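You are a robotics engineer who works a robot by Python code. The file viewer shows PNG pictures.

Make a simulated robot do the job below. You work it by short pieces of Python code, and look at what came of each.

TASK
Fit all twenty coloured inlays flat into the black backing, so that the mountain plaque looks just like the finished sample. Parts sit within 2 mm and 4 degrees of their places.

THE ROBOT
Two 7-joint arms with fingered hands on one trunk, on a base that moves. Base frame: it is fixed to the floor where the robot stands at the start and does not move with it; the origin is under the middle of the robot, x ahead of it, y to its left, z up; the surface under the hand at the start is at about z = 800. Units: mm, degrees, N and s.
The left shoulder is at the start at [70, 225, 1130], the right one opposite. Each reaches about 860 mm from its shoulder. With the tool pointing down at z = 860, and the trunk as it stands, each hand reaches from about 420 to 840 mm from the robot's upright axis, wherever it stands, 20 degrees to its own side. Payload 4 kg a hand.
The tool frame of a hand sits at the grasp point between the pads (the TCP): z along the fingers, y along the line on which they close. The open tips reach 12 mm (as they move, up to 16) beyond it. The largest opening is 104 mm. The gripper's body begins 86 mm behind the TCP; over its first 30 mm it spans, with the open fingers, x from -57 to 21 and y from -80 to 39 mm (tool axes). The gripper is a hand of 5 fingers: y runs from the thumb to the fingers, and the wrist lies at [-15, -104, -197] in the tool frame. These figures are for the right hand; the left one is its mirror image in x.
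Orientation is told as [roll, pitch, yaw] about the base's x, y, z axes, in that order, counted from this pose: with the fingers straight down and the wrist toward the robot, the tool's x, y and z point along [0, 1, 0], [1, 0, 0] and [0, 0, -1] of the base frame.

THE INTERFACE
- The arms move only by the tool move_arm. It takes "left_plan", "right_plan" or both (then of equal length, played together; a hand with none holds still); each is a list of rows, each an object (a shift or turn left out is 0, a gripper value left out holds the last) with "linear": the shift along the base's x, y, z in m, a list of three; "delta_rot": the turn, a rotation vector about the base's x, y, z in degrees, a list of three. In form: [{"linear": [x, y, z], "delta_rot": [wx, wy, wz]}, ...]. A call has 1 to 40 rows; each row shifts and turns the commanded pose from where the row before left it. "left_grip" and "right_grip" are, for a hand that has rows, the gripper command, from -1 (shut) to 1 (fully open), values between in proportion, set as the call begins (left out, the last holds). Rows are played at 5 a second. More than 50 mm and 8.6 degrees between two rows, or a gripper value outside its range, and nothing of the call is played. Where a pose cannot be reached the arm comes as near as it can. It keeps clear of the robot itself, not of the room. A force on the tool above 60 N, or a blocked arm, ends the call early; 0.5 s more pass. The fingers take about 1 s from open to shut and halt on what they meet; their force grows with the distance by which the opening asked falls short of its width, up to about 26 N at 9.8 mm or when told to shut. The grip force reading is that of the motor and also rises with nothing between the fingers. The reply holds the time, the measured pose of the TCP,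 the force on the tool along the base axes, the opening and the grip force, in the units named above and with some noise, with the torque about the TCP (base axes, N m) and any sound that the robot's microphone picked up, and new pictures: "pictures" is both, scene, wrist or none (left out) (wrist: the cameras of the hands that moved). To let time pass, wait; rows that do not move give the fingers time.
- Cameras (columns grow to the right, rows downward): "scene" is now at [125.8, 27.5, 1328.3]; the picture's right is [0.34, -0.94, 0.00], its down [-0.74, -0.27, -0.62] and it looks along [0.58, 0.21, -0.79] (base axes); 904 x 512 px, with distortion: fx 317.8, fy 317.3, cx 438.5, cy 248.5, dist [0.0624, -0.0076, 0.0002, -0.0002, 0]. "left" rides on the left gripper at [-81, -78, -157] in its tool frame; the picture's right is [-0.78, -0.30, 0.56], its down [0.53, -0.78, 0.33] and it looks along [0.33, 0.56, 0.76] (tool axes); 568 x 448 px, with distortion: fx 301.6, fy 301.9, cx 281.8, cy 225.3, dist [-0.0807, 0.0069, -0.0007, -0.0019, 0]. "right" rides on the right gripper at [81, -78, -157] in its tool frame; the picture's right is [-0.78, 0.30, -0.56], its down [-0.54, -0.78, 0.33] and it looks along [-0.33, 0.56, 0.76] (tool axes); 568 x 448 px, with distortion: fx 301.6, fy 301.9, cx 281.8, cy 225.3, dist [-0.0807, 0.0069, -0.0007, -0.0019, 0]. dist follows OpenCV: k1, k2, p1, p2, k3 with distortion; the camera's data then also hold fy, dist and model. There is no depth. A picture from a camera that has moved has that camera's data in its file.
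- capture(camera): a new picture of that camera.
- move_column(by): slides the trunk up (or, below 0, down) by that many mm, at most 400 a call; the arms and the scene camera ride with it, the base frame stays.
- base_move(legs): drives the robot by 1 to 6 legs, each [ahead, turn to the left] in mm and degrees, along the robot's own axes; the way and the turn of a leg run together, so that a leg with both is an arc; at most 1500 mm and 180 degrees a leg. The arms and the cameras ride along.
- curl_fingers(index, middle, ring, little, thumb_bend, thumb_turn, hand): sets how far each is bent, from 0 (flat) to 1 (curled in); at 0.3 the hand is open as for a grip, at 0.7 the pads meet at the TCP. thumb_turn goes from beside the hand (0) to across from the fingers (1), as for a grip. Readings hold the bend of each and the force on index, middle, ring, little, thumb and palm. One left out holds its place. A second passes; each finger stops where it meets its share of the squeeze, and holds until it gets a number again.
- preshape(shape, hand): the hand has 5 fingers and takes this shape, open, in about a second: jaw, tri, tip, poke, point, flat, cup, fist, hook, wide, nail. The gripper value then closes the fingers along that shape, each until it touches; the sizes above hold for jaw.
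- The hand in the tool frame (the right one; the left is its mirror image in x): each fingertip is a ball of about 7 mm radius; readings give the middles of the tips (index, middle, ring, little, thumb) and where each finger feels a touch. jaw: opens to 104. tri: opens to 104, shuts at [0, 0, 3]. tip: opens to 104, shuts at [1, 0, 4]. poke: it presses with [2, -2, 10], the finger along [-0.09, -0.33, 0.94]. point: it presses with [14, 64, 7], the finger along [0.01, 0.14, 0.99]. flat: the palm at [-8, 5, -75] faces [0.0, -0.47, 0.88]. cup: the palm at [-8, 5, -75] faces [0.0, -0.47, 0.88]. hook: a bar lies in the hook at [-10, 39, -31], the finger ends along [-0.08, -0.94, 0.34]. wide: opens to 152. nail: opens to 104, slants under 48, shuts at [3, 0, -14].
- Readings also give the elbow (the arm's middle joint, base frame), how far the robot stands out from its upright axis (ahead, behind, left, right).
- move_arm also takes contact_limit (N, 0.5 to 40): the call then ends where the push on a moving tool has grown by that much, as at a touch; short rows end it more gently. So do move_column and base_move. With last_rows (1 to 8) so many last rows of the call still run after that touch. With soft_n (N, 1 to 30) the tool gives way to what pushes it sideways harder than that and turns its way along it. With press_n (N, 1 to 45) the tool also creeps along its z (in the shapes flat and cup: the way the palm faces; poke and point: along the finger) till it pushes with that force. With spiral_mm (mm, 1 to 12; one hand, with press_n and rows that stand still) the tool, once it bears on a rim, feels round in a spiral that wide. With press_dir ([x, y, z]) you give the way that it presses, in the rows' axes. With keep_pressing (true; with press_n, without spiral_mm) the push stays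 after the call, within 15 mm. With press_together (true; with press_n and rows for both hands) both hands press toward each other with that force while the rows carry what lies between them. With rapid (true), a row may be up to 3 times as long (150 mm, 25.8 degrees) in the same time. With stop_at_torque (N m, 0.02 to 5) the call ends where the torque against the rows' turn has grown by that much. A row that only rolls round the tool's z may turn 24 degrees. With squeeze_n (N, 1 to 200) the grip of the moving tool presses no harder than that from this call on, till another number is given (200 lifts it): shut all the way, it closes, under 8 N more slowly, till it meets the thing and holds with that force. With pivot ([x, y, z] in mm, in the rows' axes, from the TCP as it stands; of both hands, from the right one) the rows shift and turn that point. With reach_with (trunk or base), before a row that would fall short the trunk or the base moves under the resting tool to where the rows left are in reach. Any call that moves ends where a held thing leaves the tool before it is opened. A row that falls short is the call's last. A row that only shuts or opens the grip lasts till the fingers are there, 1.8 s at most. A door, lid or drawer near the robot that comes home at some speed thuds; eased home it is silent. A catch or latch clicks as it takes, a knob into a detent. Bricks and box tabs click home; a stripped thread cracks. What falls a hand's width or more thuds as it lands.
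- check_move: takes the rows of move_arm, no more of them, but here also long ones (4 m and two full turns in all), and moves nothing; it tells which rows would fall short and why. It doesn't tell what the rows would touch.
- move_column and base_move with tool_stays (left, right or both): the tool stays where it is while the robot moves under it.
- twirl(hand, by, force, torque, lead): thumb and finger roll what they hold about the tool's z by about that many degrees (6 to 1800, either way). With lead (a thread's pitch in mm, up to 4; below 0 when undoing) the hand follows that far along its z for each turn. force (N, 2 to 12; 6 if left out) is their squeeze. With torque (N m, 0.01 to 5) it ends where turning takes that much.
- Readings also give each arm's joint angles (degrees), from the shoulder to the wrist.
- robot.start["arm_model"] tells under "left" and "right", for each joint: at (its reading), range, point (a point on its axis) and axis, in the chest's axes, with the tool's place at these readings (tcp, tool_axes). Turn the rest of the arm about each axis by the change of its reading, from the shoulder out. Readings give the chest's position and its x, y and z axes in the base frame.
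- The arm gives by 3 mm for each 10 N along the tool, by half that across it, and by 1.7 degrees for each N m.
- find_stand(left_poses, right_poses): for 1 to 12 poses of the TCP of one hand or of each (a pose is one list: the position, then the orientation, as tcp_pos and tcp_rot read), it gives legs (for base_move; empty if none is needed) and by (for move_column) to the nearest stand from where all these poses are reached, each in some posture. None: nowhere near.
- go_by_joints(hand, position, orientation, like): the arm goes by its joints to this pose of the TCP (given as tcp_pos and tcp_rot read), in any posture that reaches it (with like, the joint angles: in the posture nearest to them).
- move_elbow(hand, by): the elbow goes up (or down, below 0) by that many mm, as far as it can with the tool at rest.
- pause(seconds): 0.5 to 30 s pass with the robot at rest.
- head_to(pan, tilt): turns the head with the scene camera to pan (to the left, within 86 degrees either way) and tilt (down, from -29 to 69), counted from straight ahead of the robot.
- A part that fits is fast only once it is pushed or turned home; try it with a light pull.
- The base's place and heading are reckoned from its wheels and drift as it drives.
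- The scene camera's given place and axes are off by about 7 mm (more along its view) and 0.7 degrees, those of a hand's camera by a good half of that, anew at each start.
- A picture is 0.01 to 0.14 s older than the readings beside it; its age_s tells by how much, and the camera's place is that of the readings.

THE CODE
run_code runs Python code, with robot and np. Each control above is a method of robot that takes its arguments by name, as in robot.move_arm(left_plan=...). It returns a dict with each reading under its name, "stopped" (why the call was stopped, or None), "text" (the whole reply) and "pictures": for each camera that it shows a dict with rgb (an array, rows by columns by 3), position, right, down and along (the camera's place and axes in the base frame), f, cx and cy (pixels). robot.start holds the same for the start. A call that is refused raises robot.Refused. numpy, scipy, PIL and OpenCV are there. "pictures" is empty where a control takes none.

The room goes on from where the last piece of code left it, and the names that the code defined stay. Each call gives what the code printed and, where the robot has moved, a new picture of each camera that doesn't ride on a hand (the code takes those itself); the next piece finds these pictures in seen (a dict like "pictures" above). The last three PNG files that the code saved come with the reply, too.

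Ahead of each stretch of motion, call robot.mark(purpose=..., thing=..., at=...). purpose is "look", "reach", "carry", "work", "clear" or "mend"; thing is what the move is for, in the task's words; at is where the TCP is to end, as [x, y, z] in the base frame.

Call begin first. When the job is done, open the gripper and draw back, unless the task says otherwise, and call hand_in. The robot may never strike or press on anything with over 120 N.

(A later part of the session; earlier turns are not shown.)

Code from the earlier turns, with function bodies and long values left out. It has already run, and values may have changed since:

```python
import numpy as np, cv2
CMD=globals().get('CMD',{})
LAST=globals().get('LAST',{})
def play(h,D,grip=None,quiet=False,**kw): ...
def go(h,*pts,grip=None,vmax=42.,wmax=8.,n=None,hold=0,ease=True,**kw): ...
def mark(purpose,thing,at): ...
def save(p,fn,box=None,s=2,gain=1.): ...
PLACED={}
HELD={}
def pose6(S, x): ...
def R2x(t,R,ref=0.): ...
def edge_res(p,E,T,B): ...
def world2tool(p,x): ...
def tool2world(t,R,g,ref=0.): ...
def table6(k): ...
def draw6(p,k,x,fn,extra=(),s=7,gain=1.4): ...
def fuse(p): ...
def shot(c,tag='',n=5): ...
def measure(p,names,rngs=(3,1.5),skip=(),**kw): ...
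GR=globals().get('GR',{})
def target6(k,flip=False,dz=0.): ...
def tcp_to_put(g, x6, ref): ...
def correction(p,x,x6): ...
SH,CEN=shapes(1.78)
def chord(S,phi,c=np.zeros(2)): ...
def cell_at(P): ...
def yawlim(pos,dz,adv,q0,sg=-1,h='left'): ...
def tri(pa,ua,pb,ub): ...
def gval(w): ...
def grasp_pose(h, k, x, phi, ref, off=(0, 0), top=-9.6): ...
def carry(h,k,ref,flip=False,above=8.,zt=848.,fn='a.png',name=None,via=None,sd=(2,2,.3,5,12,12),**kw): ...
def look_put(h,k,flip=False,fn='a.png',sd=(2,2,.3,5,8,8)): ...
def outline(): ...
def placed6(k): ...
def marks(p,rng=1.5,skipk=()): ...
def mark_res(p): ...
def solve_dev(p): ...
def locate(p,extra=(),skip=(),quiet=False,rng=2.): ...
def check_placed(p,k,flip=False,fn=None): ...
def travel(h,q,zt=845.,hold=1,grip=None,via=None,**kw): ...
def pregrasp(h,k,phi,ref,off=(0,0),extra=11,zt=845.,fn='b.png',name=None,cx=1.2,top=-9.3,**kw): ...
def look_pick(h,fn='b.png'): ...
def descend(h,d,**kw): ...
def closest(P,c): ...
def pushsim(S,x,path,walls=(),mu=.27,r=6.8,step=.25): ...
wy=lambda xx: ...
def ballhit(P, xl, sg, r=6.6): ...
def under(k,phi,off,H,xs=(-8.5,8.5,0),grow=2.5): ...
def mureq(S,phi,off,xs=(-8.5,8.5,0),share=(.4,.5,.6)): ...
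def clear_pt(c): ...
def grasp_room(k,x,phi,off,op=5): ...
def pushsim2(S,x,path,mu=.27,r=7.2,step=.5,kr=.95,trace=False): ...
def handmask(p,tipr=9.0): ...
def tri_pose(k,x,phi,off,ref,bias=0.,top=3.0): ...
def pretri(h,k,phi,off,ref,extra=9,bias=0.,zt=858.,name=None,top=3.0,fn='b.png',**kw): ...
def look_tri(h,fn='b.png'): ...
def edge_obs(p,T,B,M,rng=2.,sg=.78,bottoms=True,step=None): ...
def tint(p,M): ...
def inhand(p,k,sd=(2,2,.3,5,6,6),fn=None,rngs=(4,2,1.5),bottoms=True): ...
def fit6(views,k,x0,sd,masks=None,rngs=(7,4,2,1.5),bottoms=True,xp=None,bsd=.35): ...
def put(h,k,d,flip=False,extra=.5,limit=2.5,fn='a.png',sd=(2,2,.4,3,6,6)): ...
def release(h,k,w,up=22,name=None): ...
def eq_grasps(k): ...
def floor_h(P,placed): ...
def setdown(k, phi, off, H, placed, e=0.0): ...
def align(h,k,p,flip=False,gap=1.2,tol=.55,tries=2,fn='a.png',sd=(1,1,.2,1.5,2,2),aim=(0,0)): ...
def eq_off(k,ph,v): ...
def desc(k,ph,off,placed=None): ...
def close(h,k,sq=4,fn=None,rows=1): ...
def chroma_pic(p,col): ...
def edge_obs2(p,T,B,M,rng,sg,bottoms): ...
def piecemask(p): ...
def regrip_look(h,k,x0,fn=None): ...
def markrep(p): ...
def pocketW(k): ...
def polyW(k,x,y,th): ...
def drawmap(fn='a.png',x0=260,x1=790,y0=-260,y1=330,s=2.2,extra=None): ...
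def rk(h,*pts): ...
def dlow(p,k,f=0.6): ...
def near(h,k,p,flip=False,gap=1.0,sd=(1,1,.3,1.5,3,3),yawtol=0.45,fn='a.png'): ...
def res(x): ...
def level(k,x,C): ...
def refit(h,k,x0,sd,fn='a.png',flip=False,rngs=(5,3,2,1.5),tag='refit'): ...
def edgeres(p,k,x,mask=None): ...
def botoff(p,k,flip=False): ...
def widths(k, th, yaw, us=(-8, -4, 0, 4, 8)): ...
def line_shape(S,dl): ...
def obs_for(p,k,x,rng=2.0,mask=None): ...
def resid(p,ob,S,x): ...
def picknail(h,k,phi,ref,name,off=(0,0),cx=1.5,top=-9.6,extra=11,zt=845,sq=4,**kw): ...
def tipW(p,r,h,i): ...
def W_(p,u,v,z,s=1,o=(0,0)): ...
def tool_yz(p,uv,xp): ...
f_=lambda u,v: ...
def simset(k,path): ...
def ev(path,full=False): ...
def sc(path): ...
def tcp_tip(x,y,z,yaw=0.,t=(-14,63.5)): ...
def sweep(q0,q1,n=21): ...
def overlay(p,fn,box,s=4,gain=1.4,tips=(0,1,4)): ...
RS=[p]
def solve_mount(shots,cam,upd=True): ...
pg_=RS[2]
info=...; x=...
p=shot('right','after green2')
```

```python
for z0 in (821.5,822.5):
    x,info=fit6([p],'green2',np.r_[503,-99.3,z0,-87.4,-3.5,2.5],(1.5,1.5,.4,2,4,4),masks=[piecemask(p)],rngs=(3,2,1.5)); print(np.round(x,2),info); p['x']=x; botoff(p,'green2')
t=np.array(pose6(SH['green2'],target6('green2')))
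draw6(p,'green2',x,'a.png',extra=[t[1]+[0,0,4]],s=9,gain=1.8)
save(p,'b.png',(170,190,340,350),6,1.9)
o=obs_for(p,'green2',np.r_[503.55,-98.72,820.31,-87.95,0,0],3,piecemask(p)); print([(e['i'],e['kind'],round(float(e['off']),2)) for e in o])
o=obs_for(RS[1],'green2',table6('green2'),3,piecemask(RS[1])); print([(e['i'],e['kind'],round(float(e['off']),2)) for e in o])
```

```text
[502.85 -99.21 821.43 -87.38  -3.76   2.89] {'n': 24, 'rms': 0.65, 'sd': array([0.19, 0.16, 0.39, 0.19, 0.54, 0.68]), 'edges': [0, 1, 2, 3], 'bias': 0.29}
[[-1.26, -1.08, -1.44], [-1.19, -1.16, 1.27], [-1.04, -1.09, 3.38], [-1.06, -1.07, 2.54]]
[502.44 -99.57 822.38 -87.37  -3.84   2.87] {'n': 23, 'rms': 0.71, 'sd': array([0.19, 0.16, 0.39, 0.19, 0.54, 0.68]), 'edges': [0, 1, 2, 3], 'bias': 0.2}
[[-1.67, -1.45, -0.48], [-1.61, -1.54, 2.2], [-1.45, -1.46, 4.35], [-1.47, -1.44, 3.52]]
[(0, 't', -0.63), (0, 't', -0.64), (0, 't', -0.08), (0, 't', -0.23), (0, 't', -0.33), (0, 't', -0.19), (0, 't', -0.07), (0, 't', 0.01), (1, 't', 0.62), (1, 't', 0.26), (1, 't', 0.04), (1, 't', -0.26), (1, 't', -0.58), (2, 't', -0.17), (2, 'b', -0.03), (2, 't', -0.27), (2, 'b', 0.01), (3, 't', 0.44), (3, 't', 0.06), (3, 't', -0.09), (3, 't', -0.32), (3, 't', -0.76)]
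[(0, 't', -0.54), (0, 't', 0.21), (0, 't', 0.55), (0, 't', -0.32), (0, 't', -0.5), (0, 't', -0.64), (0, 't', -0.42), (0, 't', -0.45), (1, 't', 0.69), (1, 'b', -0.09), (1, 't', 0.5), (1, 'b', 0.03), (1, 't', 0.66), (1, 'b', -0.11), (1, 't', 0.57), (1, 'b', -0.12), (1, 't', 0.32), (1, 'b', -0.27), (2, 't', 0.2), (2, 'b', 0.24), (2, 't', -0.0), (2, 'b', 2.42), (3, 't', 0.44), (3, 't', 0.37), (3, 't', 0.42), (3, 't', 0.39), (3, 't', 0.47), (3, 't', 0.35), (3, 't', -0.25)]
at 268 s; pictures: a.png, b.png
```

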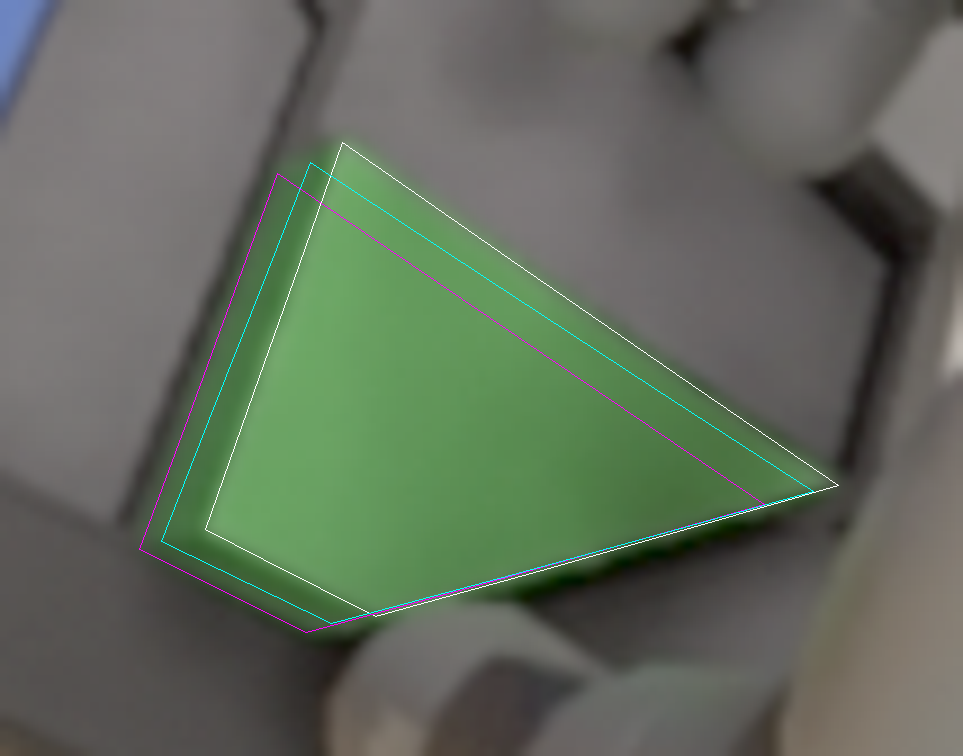

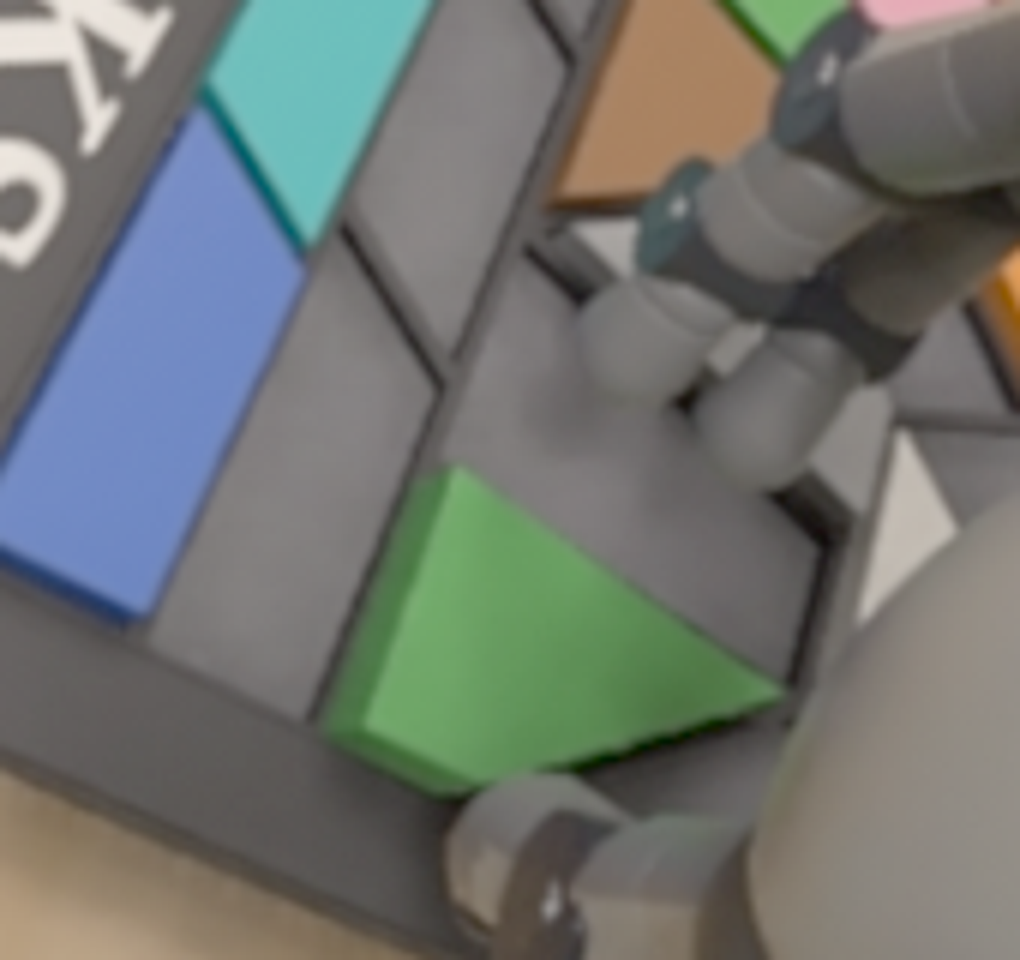

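```python
PLACED.pop('green2',None); HELD['x']='green2'
xo=np.r_[502.55,-99.5,822.2,-87.4,-3.8,2.9]; V_=np.array(pose6(SH['green2'],xo))[0]; print(np.round(V_,1))
tips=LAST['r']['right_fingertips']; print(tips)
cb=V_[2,:2]-np.array([1,1])/2**.5*(7+3)
q=tcp_tip(cb[0],cb[1],827.3,CMD['right'][3],tips[4][:2]); print(q)
mark('mend','right green inlay',q[:3])
r=go('right',[q[0],q[1],838,q[3]],[q[0],q[1],829,q[3]],hold=1)
p=shot('right','nudge'); locate(p,extra=[pose6(SH['green2'],xo)]); print(np.round(tipW(p,r,'right',4),1),np.round(tipW(p,r,'right',0),1),np.round(tipW(p,r,'right',1),1))
x,info=fit6([p],'green2',xo,(1.5,1.5,.6,2,4,4),masks=[piecemask(p)],rngs=(3,2,1.5)); print(np.round(x,2),info); p['x']=x; botoff(p,'green2'); overlay(p,'a.png',(170,190,360,380),5,1.7)
```

```text
[[ 538.2  -87.5  819.6]
 [ 482.3  -85.7  822.3]
 [ 483.8 -118.9  824.4]
 [ 499.5 -118.2  823.6]]
[[9.0, 26.1, 4.1], [-9.7, 26.9, 4.2], [-23.7, -7.6, -55.2], [-36.4, -8.2, -62.5], [-0.2, -28.0, 2.2]]
[np.float64(476.31806402339095), np.float64(-97.98311772029312), 827.3, np.float64(90.5)]
t268.5 right tcp [475.2 -98.9 828.9] rpy [-0.3  0.  90.5] cmd [476.3 -98.  829.   90.5] F [-0.5 -1.   0.1] w 38.9 gf 0.1 tips [9.0, 26.1, 4.1] [-0.2, -28.0, 2.2] ff [0.1, 0.0, 0.1, 0.0, 0.1, 0.0] stop None
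    {"right joints allow a turn about the tool's z of": [180.0, -150.0]}
locate dev [-0.14  0.15 -0.89 -0.02  0.03 -0.01] sd [0.09 0.13 0.18] ribs 3 1.33 edges 34 0.55 {'red2': 0.19} true-cmd [-1.29 -0.7  -0.63] [-0.28 -0.   -0.09]
[ 475.4 -126.7  826.2] [465.9 -72.6 824.2] [484.6 -71.7 824.2]
[502.54 -99.24 822.2  -88.32  -5.4    3.39] {'n': 10, 'rms': 0.57, 'sd': array([0.44, 0.51, 0.58, 1.16, 1.93, 1.68]), 'edges': [0, 1], 'bias': 0.14}
[[-1.48, -2.05, -1.24], [-1.36, -1.15, 1.81], [-1.72, -1.02, 4.88], [-1.74, -1.28, 3.92]]
at 269 s; pictures: scene, a.png
```

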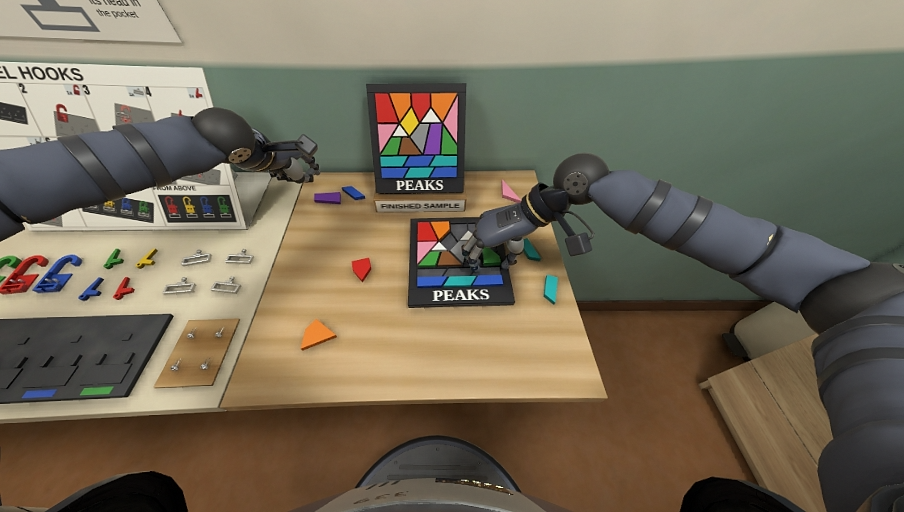

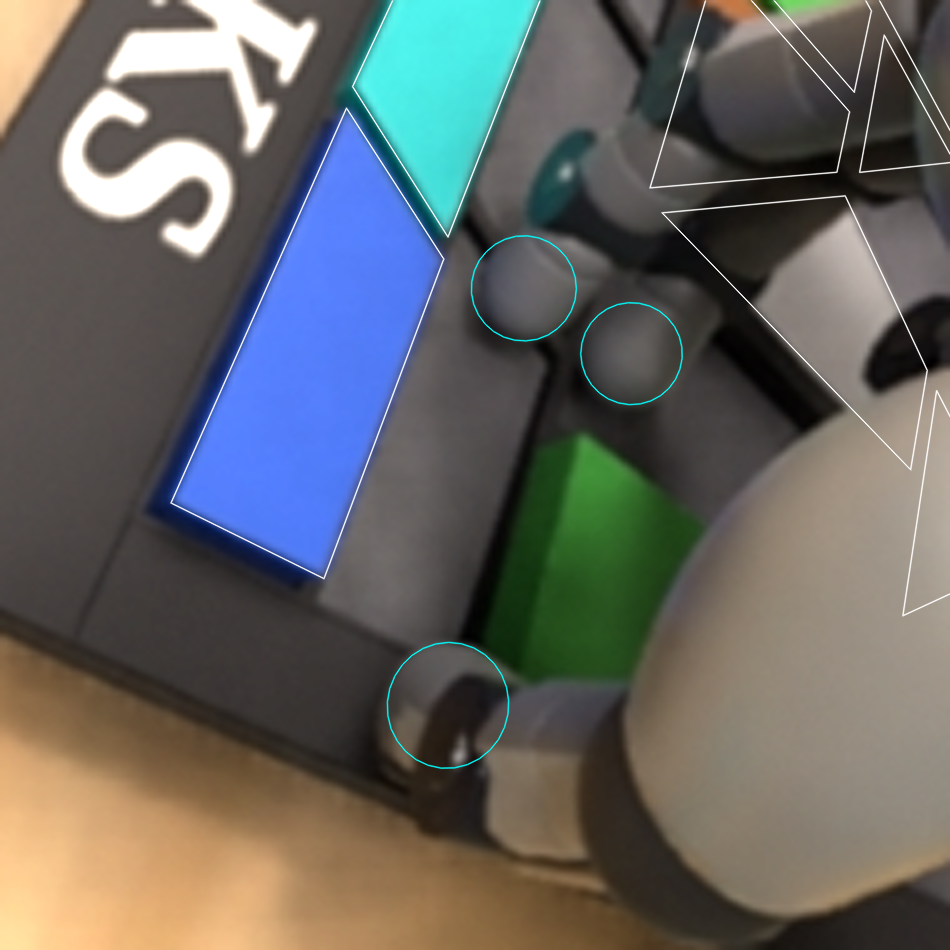

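```python
r=play('right',[[1.6,1.5,-.6,0],[1.3,1.2,-.2,0],[1.1,1.0,0,0],[1.0,1.0,0,0],[0,0,0,0]],contact_limit=2.2)
p=shot('right','nudged'); locate(p,extra=[pose6(SH['green2'],xo)]); print(np.round(tipW(p,r,'right',4),1))
x,info=fit6([p],'green2',np.r_[503.2,-99.1,821.2,-87.5,-2,1.5],(1.5,1.5,1.2,2,3,3),masks=[piecemask(p)],rngs=(3,2,1.5)); print(np.round(x,2),info); p['x']=x; botoff(p,'green2'); draw6(p,'green2',target6('green2'),'a.png',gain=1.8)
```

```text
t269.8 right tcp [480.5 -92.8 828.8] rpy [-0.3  0.  90.5] cmd [481.3 -93.3 828.2  90.5] F [-0.5 -0.9  0. ] w 39.2 gf 0.0 tips [9.0, 26.1, 4.1] [0.1, -29.0, 2.8] ff [0.0, 0.0, 0.0, 0.0, 0.7, 0.0] stop None
    {'right_touch': [None, None, None, None, [-3.3, -24.5, 7.9]], "right joints allow a turn about the tool's z of": [180.0, -150.0]}
locate dev [-0.14 -0.41 -0.9   0.01  0.04 -0.03] sd [0.09 0.1  0.17] ribs 4 1.01 edges 34 0.61 {'red2': 0.16} true-cmd [-0.85  0.5  -0.39] [-0.24  0.02 -0.09]
[ 480.6 -121.8  825. ]
[502.79 -98.79 821.17 -87.72  -0.7    0.31] {'n': 8, 'rms': 0.36, 'sd': array([0.65, 0.62, 1.05, 1.05, 1.99, 2.01]), 'edges': [0, 1], 'bias': 0.03}
[[-0.74, -0.25, 0.52], [-0.73, -0.09, 0.8], [-0.82, -0.09, 1.2], [-0.82, -0.13, 1.11]]
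at 270 s; pictures: scene, a.png
```

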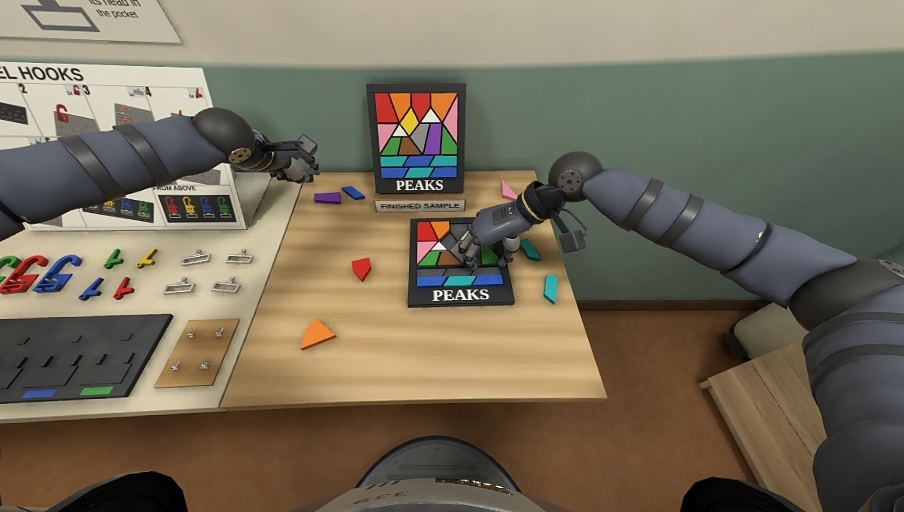

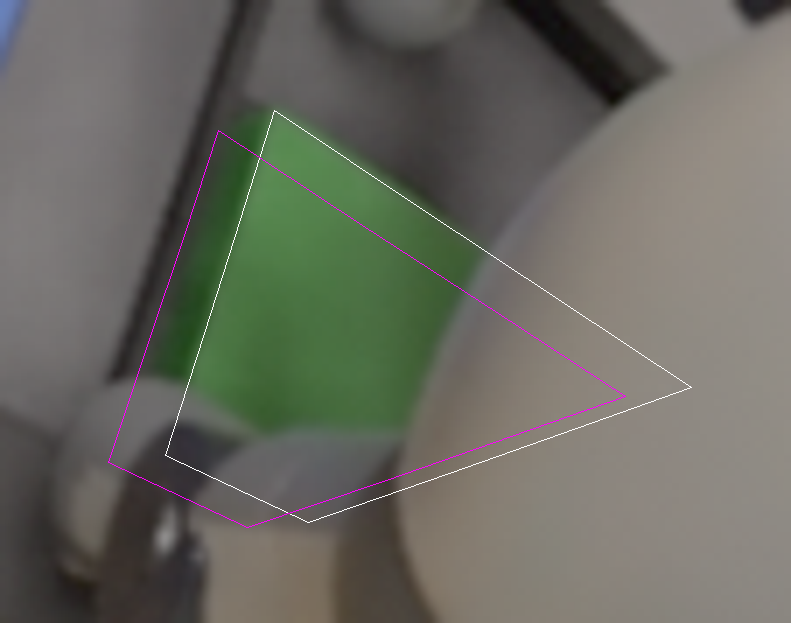

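```python
HELD.pop('x',None)
mark('clear','right green inlay',[490,-85,858])
r=go('right',[480.5,-94,838,90.5],[488,-88,858,84],hold=1)
p=shot('right','after green2 b'); print(check_placed(p,'green2',fn='a.png')); RS.append(p)
q,w=tri_pose('orange2',table6('orange2'),145,1.3,19,top=3.6)
print(rk('right',[420,60,858,50],[q[0],q[1],858,q[3]],q,[q[0],q[1],858,q[3]],[580,-83,858,57],[580,-83,824,57])[:600])
```

```text
t270.9 right tcp [486.9 -88.5 856.4] rpy [-0.3 -0.1 83.9] cmd [488. -88. 858.  84.] F [-1.1 -0.3  0.3] w 38.5 gf 0.1 tips [9.0, 26.1, 4.1] [0.0, -27.8, 2.7] ff [0.0, 0.0, 0.0, 0.1, 0.1, 0.0] stop None
    {"right joints allow a turn about the tool's z of": [170.0, -160.0]}
locate dev [-0.07  0.68  0.46  0.   -0.01  0.02] sd [0.1  0.09 0.2 ] ribs 7 0.9 edges 43 0.61 {'red2': 0.14} true-cmd [-0.9   0.65 -0.82] [-0.23 -0.1  -0.09]
placed green2 flat fit [-0.26  0.31  0.16] 15 0.65 [0, 1, 2] free [-0.    0.29  0.02 -0.28 -0.87 -1.37] 0.67 [0.67 0.29 0.97 1.06 2.32 2.84]
(array([503.23957593, -98.45481756, 820.30904406, -87.39317825,   0.00002318,  -0.00040858]), array([503.49731071, -98.46981476, 820.32470723, -87.83425553,  -0.87048695,  -1.37451755]))
every row is in reach
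right fingertips at the last pose, as now bent (base frame): [[699.0, 48.0, 820.0], [709.0, 33.0, 820.0], [689.0, 2.0, 879.0], [694.0, -9.0, 886.0], [658.0, 10.0, 821.0]]
at 271 s; pictures: scene, a.png
```

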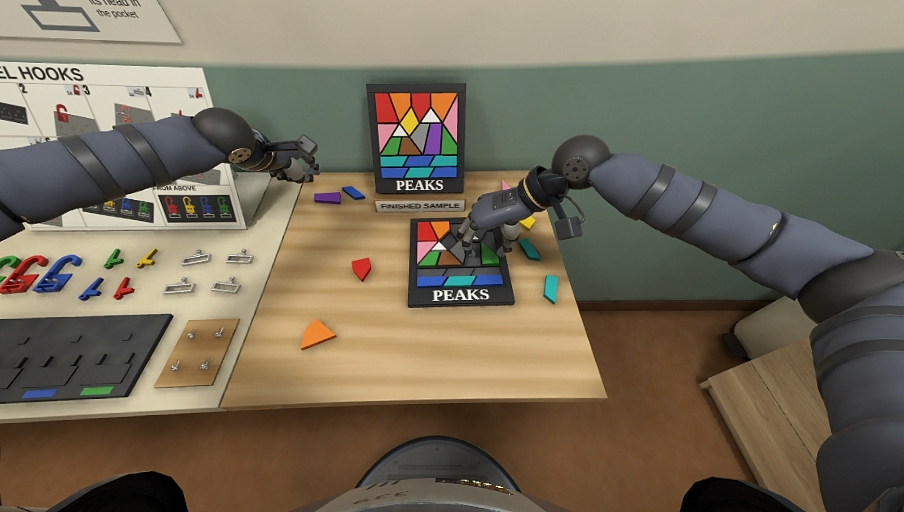

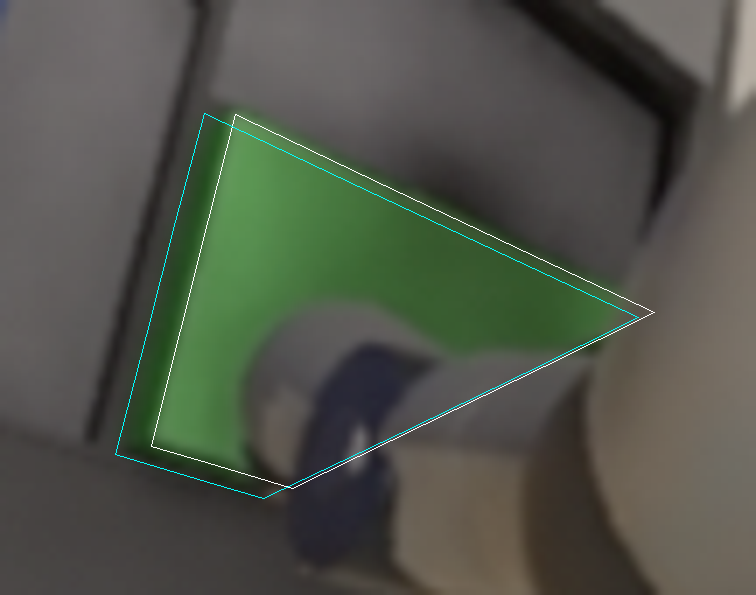

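```python
p=pretri('right','orange2',145,1.3,19,extra=10,top=3.9,name='right orange',zt=858); RS.append(p)
```

```text
t273.9 right tcp [344.2 210.2 828.2] rpy [-0.4  0.  19.1] cmd [344.6 210.1 829.   19.2] F [ 0.1 -0.7 -0.8] w 47.2 gf 0.1 tips [8.9, 32.0, 3.7] [0.4, -33.1, 2.9] ff [0.0, 0.0, 0.0, 0.0, 0.1, 0.1] stop None
    {"right joints allow a turn about the tool's z of": [10.0, -150.0]}
locate dev [0. 0. 0. 0. 0. 0.] sd [0.6 0.6 0.5] ribs 0  edges 0  {} true-cmd [-0.08  0.11 -0.62] [-0.46  0.01 -0.14]
pick orange2 [-0.03 -0.    0.11] {'n': 23, 'rms': 0.56, 'sd': array([0.06, 0.06, 0.05, 0.19, 0.05, 0.05]), 'edges': [0, 1, 2, 3], 'bias': -0.14}
to go [  0.05  -0.11 -14.47   0.25] width 38.4 tips [[8.9, 32.0, 3.7], [-8.5, 30.7, 4.0], [0.4, -33.1, 2.9]]
at 274 s; pictures: scene, b.png
```

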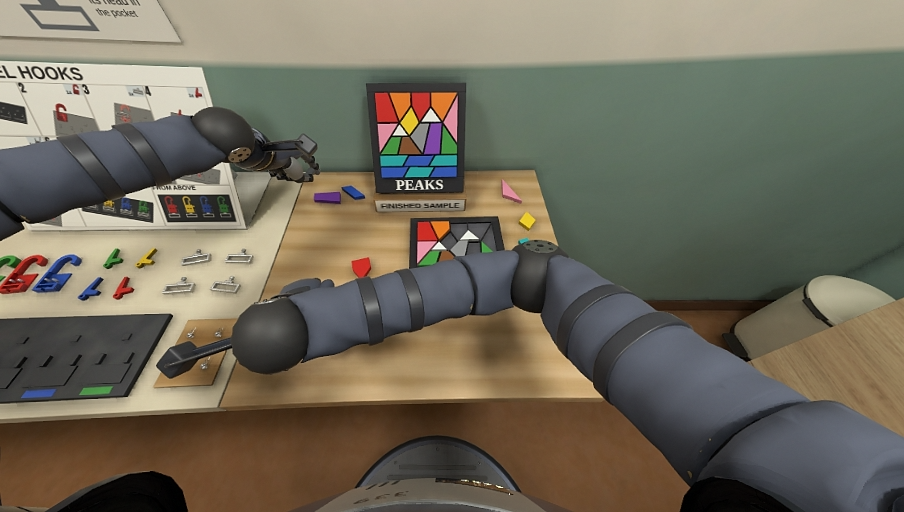

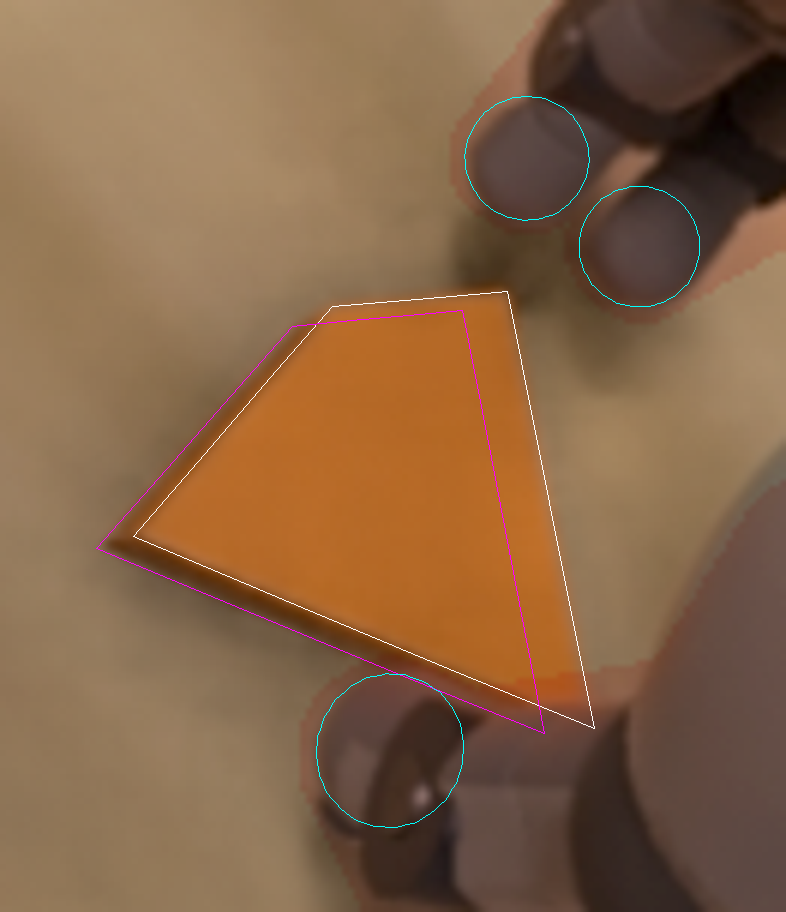

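```python
r=descend('right',p['d']+[0,0,-.3,-p['d'][3]],contact_limit=3)
if not r['stopped']:
    p=close('right','orange2',sq=2.5,fn='b.png',rows=2); RS.append(p)
```

```text
t275.2 right tcp [345.  208.7 814.5] rpy [-0.4  0.  19.2] cmd [344.6 210.  814.2  19.2] F [-0.9  0.7  0.4] w 47.2 gf 0.1 tips [8.9, 32.0, 3.7] [0.4, -33.1, 2.9] ff [0.1, 0.1, 0.1, 0.1, 0.1, 0.0] stop None
    {"right joints allow a turn about the tool's z of": [10.0, -150.0]}
t276.5 right tcp [345.  208.9 814.3] rpy [-0.4  0.  19.2] cmd [344.6 210.  814.2  19.2] F [-0.2  0.8  0.1] w 33.2 gf 2.8 tips [9.5, 24.9, 4.6] [0.5, -25.9, 3.4] ff [2.0, 0.8, 0.1, 0.0, 2.6, 0.0] stop None
    {'right_mean force': [0.07, -0.09, -0.1], 'right_touch': [[6.2, 20.1, 4.5], [-4.7, 20.0, 4.6], None, None, [0.3, -19.1, 3.2]], "right joints allow a turn about the tool's z of": [10.0, -150.0]}
[[9.5, 24.9, 4.6], [-8.8, 23.5, 4.3]]
locate dev [0. 0. 0. 0. 0. 0.] sd [0.6 0.6 0.5] ribs 0  edges 0  {} true-cmd [ 0.53 -0.67  0.14] [-0.4  -0.06 -0.01]
gripped orange2 [ 0.97 -1.24  0.    0.72  0.04 -0.1 ] {'n': 13, 'rms': 0.27, 'sd': array([0.07, 0.08, 0.05, 0.26, 0.32, 0.38]), 'edges': [0, 1, 2, 3], 'bias': 0.09} in tool [ 0.77 -3.16  4.35]
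at 277 s; pictures: scene, b.png
```

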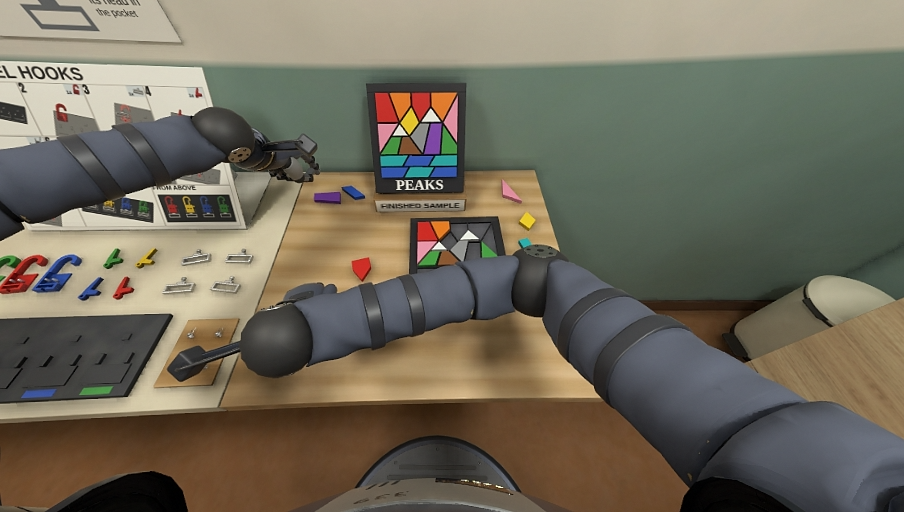

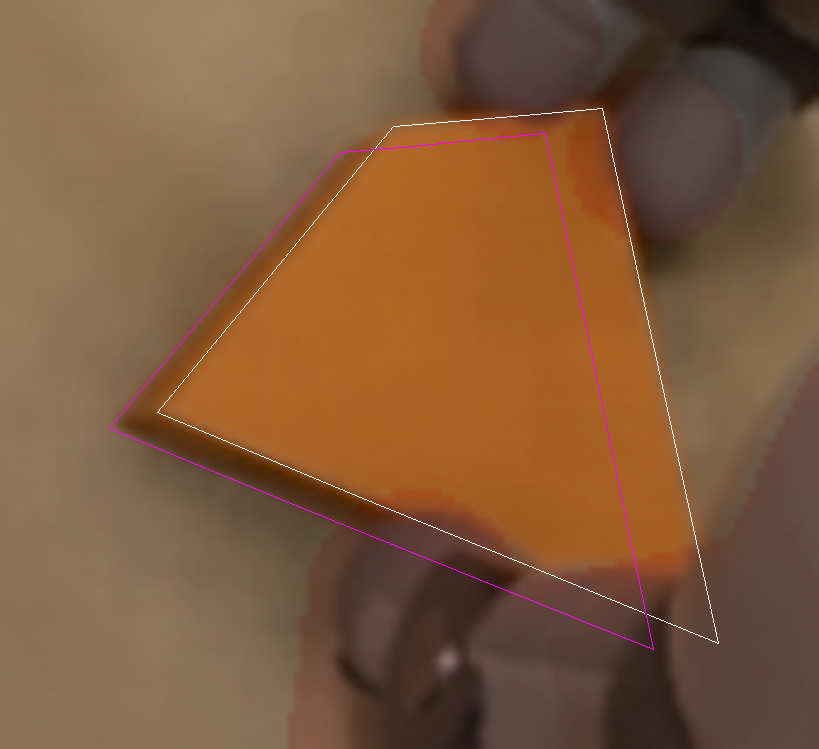

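```python
r=play('right',[[0,0,-1.2,0],[0,0,0,0]],contact_limit=4)
p=regrip_look('right','orange2',p['x'],fn='b.png')
p=carry('right','orange2',57,zt=852,above=8,name='right orange',sd=(1,1,.5,1.5,2,2)); RS.append(p); d,g=dlow(p,'orange2'); print(d,g); e=botoff(p,'orange2')
```

```text
t277.1 right tcp [345.4 210.  812.3] rpy [-0.4  0.  19.1] cmd [344.6 210.  813.   19.2] F [-0.2  0.6  1.2] w 34.3 gf 2.4 tips [9.5, 24.9, 4.6] [0.1, -24.9, 3.1] ff [2.2, 1.0, 0.0, 0.0, 3.0, 0.1] stop None
    {'right_touch': [[6.3, 20.4, 3.5], [-3.9, 19.5, 3.6], None, None, [0.3, -19.3, 3.7]], "right joints allow a turn about the tool's z of": [10.0, -150.0]}
locate dev [0. 0. 0. 0. 0. 0.] sd [0.6 0.6 0.5] ribs 0  edges 0  {} true-cmd [ 0.99  0.19 -0.12] [-0.44 -0.06 -0.09]
gripped orange2 [ 1.13  0.17  0.    0.2   0.03 -0.07] {'n': 12, 'rms': 0.31, 'sd': array([0.08, 0.1 , 0.05, 0.31, 0.38, 0.38]), 'edges': [1, 2, 3], 'bias': -0.11} in tool [ 1.38 -3.27  2.89]
t281.4 right tcp [583.2 -80.4 831.2] rpy [-0.1  0.1 57. ] cmd [582.6 -81.4 831.5  57. ] F [-0.6 -0.1  0.7] w 34.3 gf 2.1 tips [9.5, 24.9, 4.6] [0.1, -24.9, 3.1] ff [2.1, 0.9, 0.0, 0.0, 2.7, 0.0] stop None
    {'right_touch': [[5.5, 21.0, 3.6], [-4.2, 19.3, 3.8], None, None, [0.8, -19.0, 3.9]], "right joints allow a turn about the tool's z of": [190.0, -120.0]}
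locate dev [-0.07 -0.16 -0.83 -0.05 -0.06  0.09] sd [0.04 0.04 0.08] ribs 11 1.38 edges 107 1.16 {} true-cmd [ 0.24  0.91 -0.85] [-0.17  0.04 -0.02]
held [579.82 -82.25 827.44 -87.74   0.6   -0.23] change [-0.05  0.19 -0.01 -0.16  0.46 -0.46] {'n': 15, 'rms': 0.52, 'sd': array([0.28, 0.14, 0.46, 0.38, 0.67, 1.  ]), 'edges': [1, 2, 3], 'bias': 0.11}
to go [-0.2  -1.09 -7.13  0.19] in tool [ 1.53 -3.13  3.2 ]
[-0.22707016 -1.1510977  -7.13459607  0.18834556] 2.9128849095229725
[[0.31, 1.14, 7.43], [0.31, 1.22, 7.33], [0.23, 1.31, 6.99], [0.14, 1.14, 6.91]]
at 281 s; pictures: scene, b.png, a.png
```

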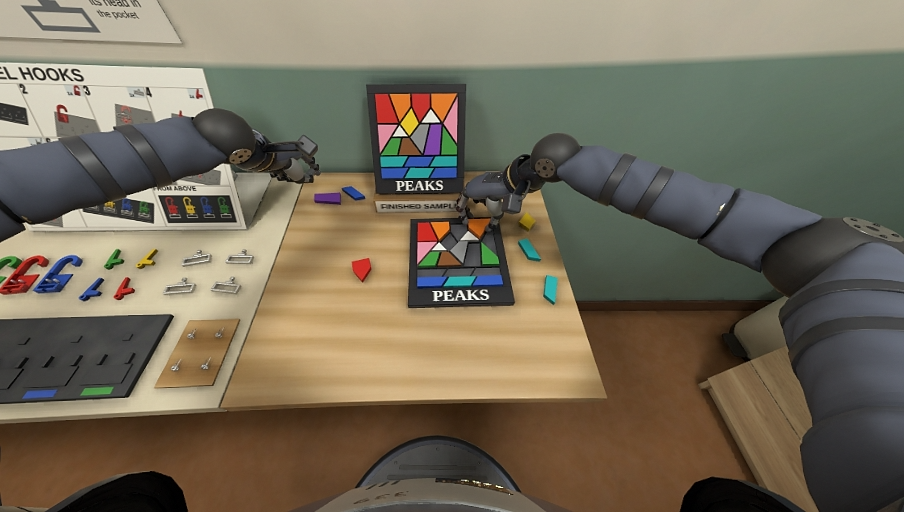

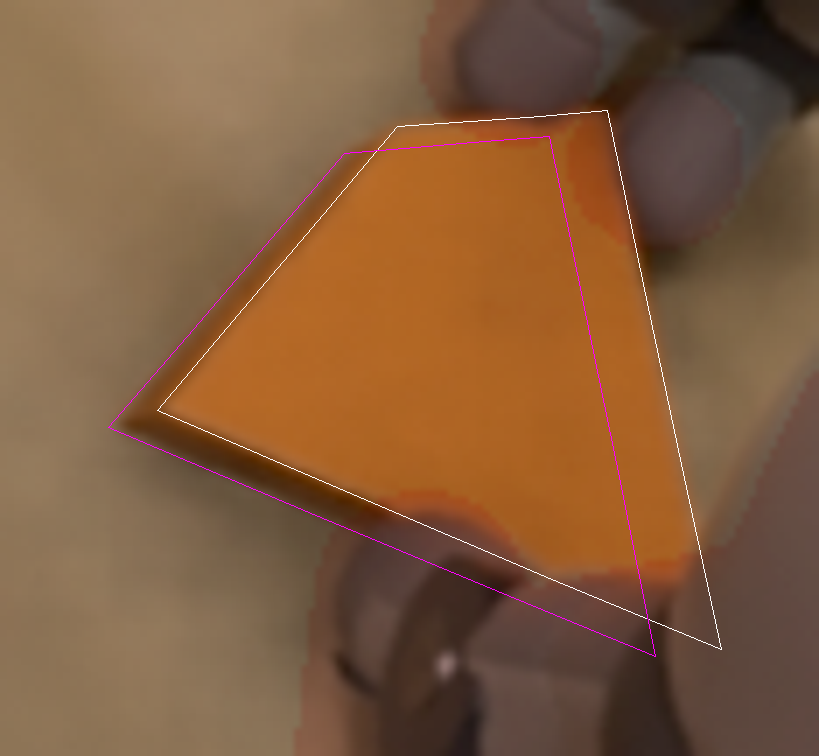

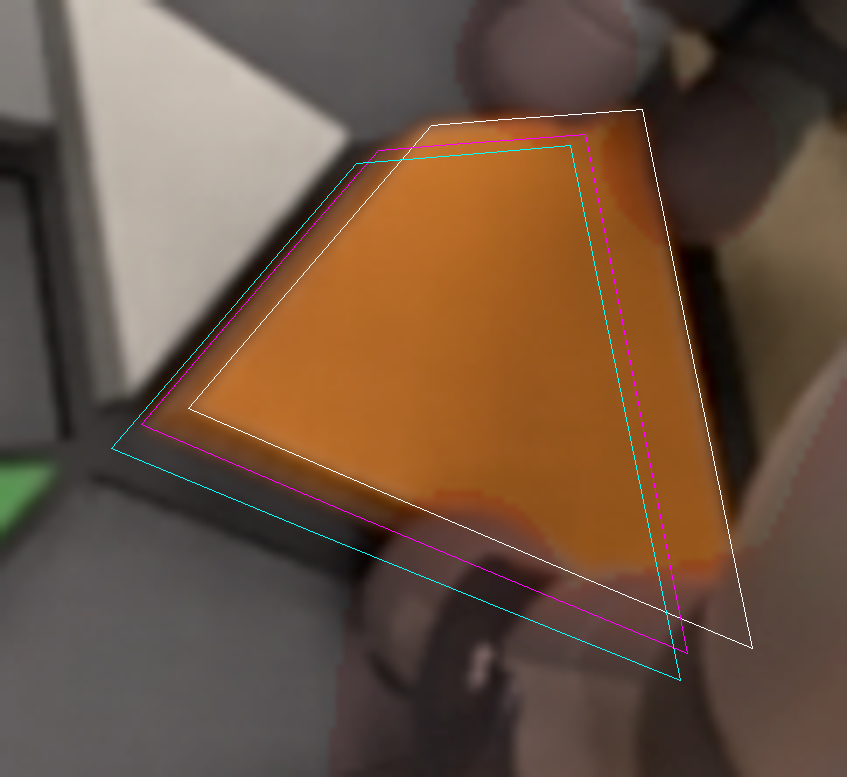

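```python
GR['right']=p['g']
r=play('right',[[-.15,-.6,-1.0,0],[-.05,-.25,-1.2,0],[0,0,0,0]],contact_limit=2.5)
p=look_put('right','orange2',False,'a.png',(.5,.5,.25,1,1,1)); e=botoff(p,'orange2'); RS.append(p)
```

```text
t282.3 right tcp [582.8 -83.3 830.3] rpy [-0.1  0.  56.9] cmd [582.4 -82.2 829.3  57. ] F [-0.   0.3 -0.3] w 34.3 gf 3.1 tips [9.5, 24.9, 4.6] [0.1, -24.9, 3.1] ff [2.3, 1.0, 0.0, 0.0, 2.6, 0.1] stop None
    {'right_touch': [[6.0, 20.7, 4.2], [-4.3, 20.0, 3.2], None, None, [0.8, -18.8, 2.9]], "right joints allow a turn about the tool's z of": [190.0, -120.0]}
locate dev [-0.16  1.29 -1.42 -0.1  -0.04  0.08] sd [0.03 0.04 0.08] ribs 10 1.36 edges 106 1.16 {} true-cmd [ 0.31  0.64 -0.95] [-0.24 -0.01 -0.1 ]
held [579.72 -83.42 825.1  -87.88   0.25  -0.43] change [ 0.03 -0.07 -0.04 -0.06 -0.34 -0.12] {'n': 18, 'rms': 0.52, 'sd': array([0.15, 0.1 , 0.23, 0.27, 0.49, 0.66]), 'edges': [0, 1, 2, 3], 'bias': 0.06}
to go [-0.11  0.1  -4.79  0.33] in tool [ 1.47 -3.17  3.24]
[[0.3, -0.14, 5.02], [0.29, -0.0, 4.84], [0.17, 0.15, 4.54], [0.01, -0.15, 4.81]]
at 282 s; pictures: scene, a.png
```

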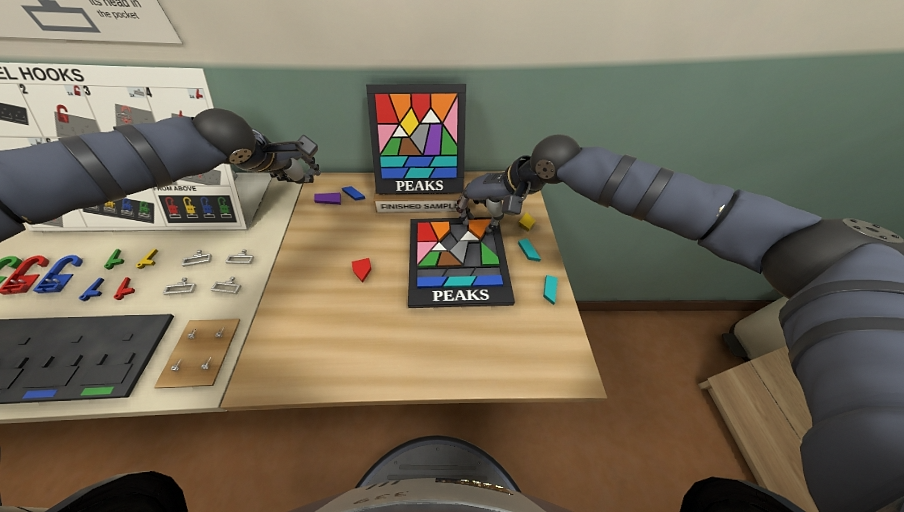

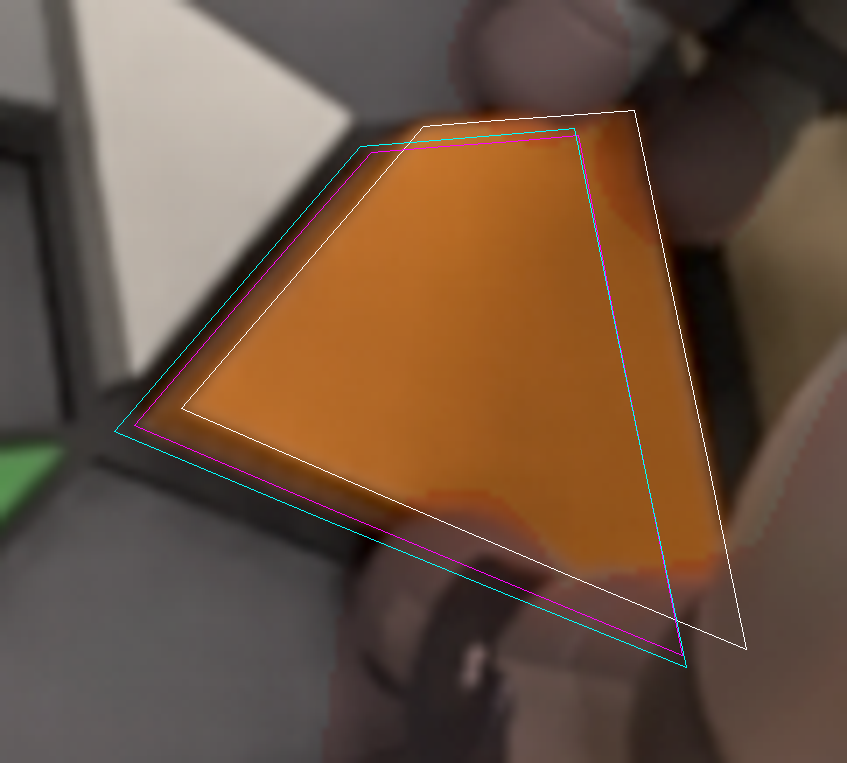

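```python
GR['right']=p['g']
r=play('right',[[0,0,-1.6,0],[0,0,-1.2,0],[0,0,0,0]],contact_limit=2.5)
p=look_put('right','orange2',False,'a.png',(.5,.5,.5,1,2,2)); e=botoff(p,'orange2'); RS.append(p)
```

```text
t283.1 right tcp [582. -83. 826.] rpy [-0.2 -0.1 57. ] cmd [582.4 -82.2 826.5  57. ] F [0.2 0.1 0.6] w 34.3 gf 1.9 tips [9.5, 24.9, 4.6] [0.1, -24.9, 3.1] ff [2.3, 0.9, 0.0, 0.1, 2.8, 0.0] stop None
    {'right_touch': [[6.0, 20.6, 3.8], [-5.0, 19.2, 4.5], None, None, [1.1, -19.2, 2.5]], "right joints allow a turn about the tool's z of": [190.0, -120.0]}
locate dev [ 0.28  1.41 -0.61 -0.05 -0.01 -0.02] sd [0.03 0.04 0.08] ribs 11 1.4 edges 107 1.19 {} true-cmd [-0.25  1.08 -0.84] [-0.23 -0.02 -0.07]
held [579.25 -82.9  822.39 -87.65   0.91  -0.6 ] change [ 0.08  0.08 -0.01  0.19  0.64 -0.16] {'n': 14, 'rms': 0.44, 'sd': array([0.26, 0.14, 0.42, 0.38, 0.66, 1.05]), 'edges': [1, 2, 3], 'bias': 0.08}
to go [ 0.38 -0.44 -2.08  0.1 ] in tool [ 1.44 -3.05  3.26]
[[-0.24, 0.57, 2.61], [-0.24, 0.61, 2.35], [-0.27, 0.66, 1.73], [-0.32, 0.57, 1.83]]
at 283 s; pictures: scene, a.png
```

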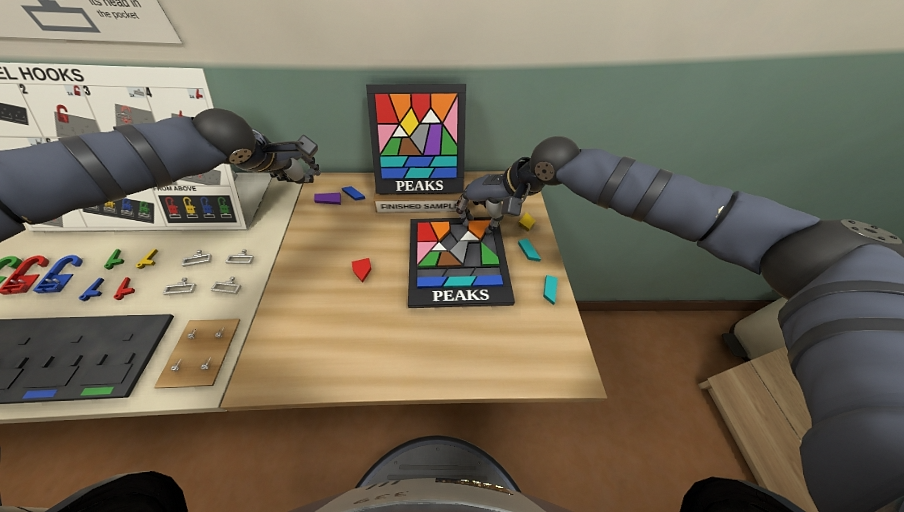

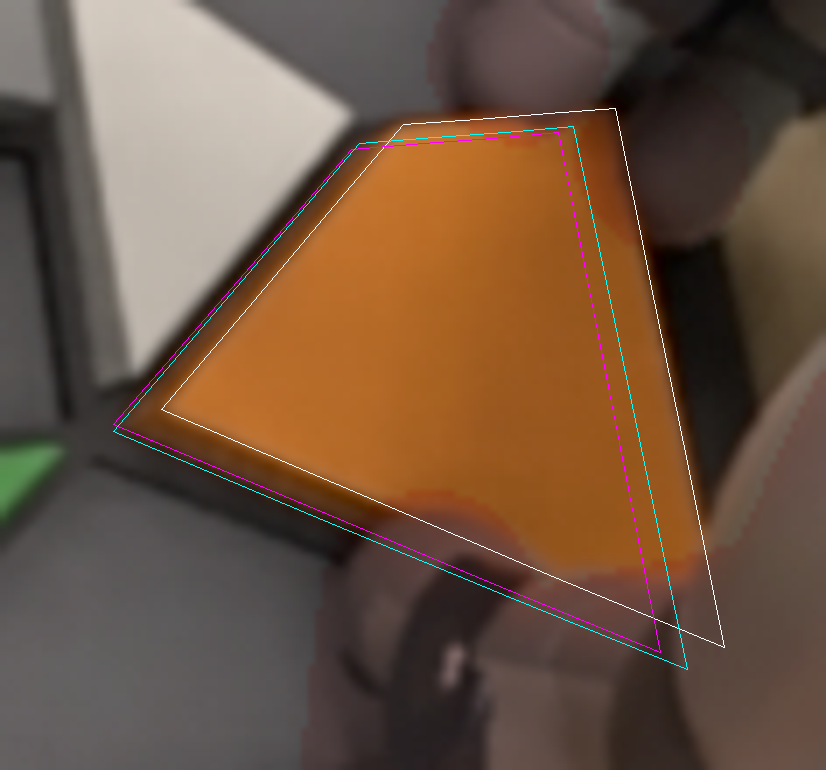

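```python
r=release('right','orange2',44,up=30,name='right orange'); p=shot('right','after orange2'); print(check_placed(p,'orange2',fn='a.png')); RS.append(p)
overlay(p,'b.png',(60,60,400,400),3,1.3)
```

```text
locate dev [-0.24  0.34 -0.97 -0.05 -0.06  0.01] sd [0.06 0.06 0.09] ribs 12 1.03 edges 111 1.14 {} true-cmd [-1.13  0.69  0.62] [-0.21 -0.04 -0.07]
placed orange2 flat fit [-0.91  0.02  0.34] 14 0.48 [0, 2, 3] free [-0.54 -0.06 -0.04  1.16  1.6   1.46] 0.27 [0.74 0.28 0.96 1.05 1.37 3.98]
(array([578.71618853, -83.31860205, 820.30916553, -87.2171342 ,   0.00381301,  -0.00110217]), array([579.09018157, -83.39905266, 820.27405073, -86.38848987,   1.60341772,   1.46096173]))
at 285 s; pictures: scene, a.png, b.png
```

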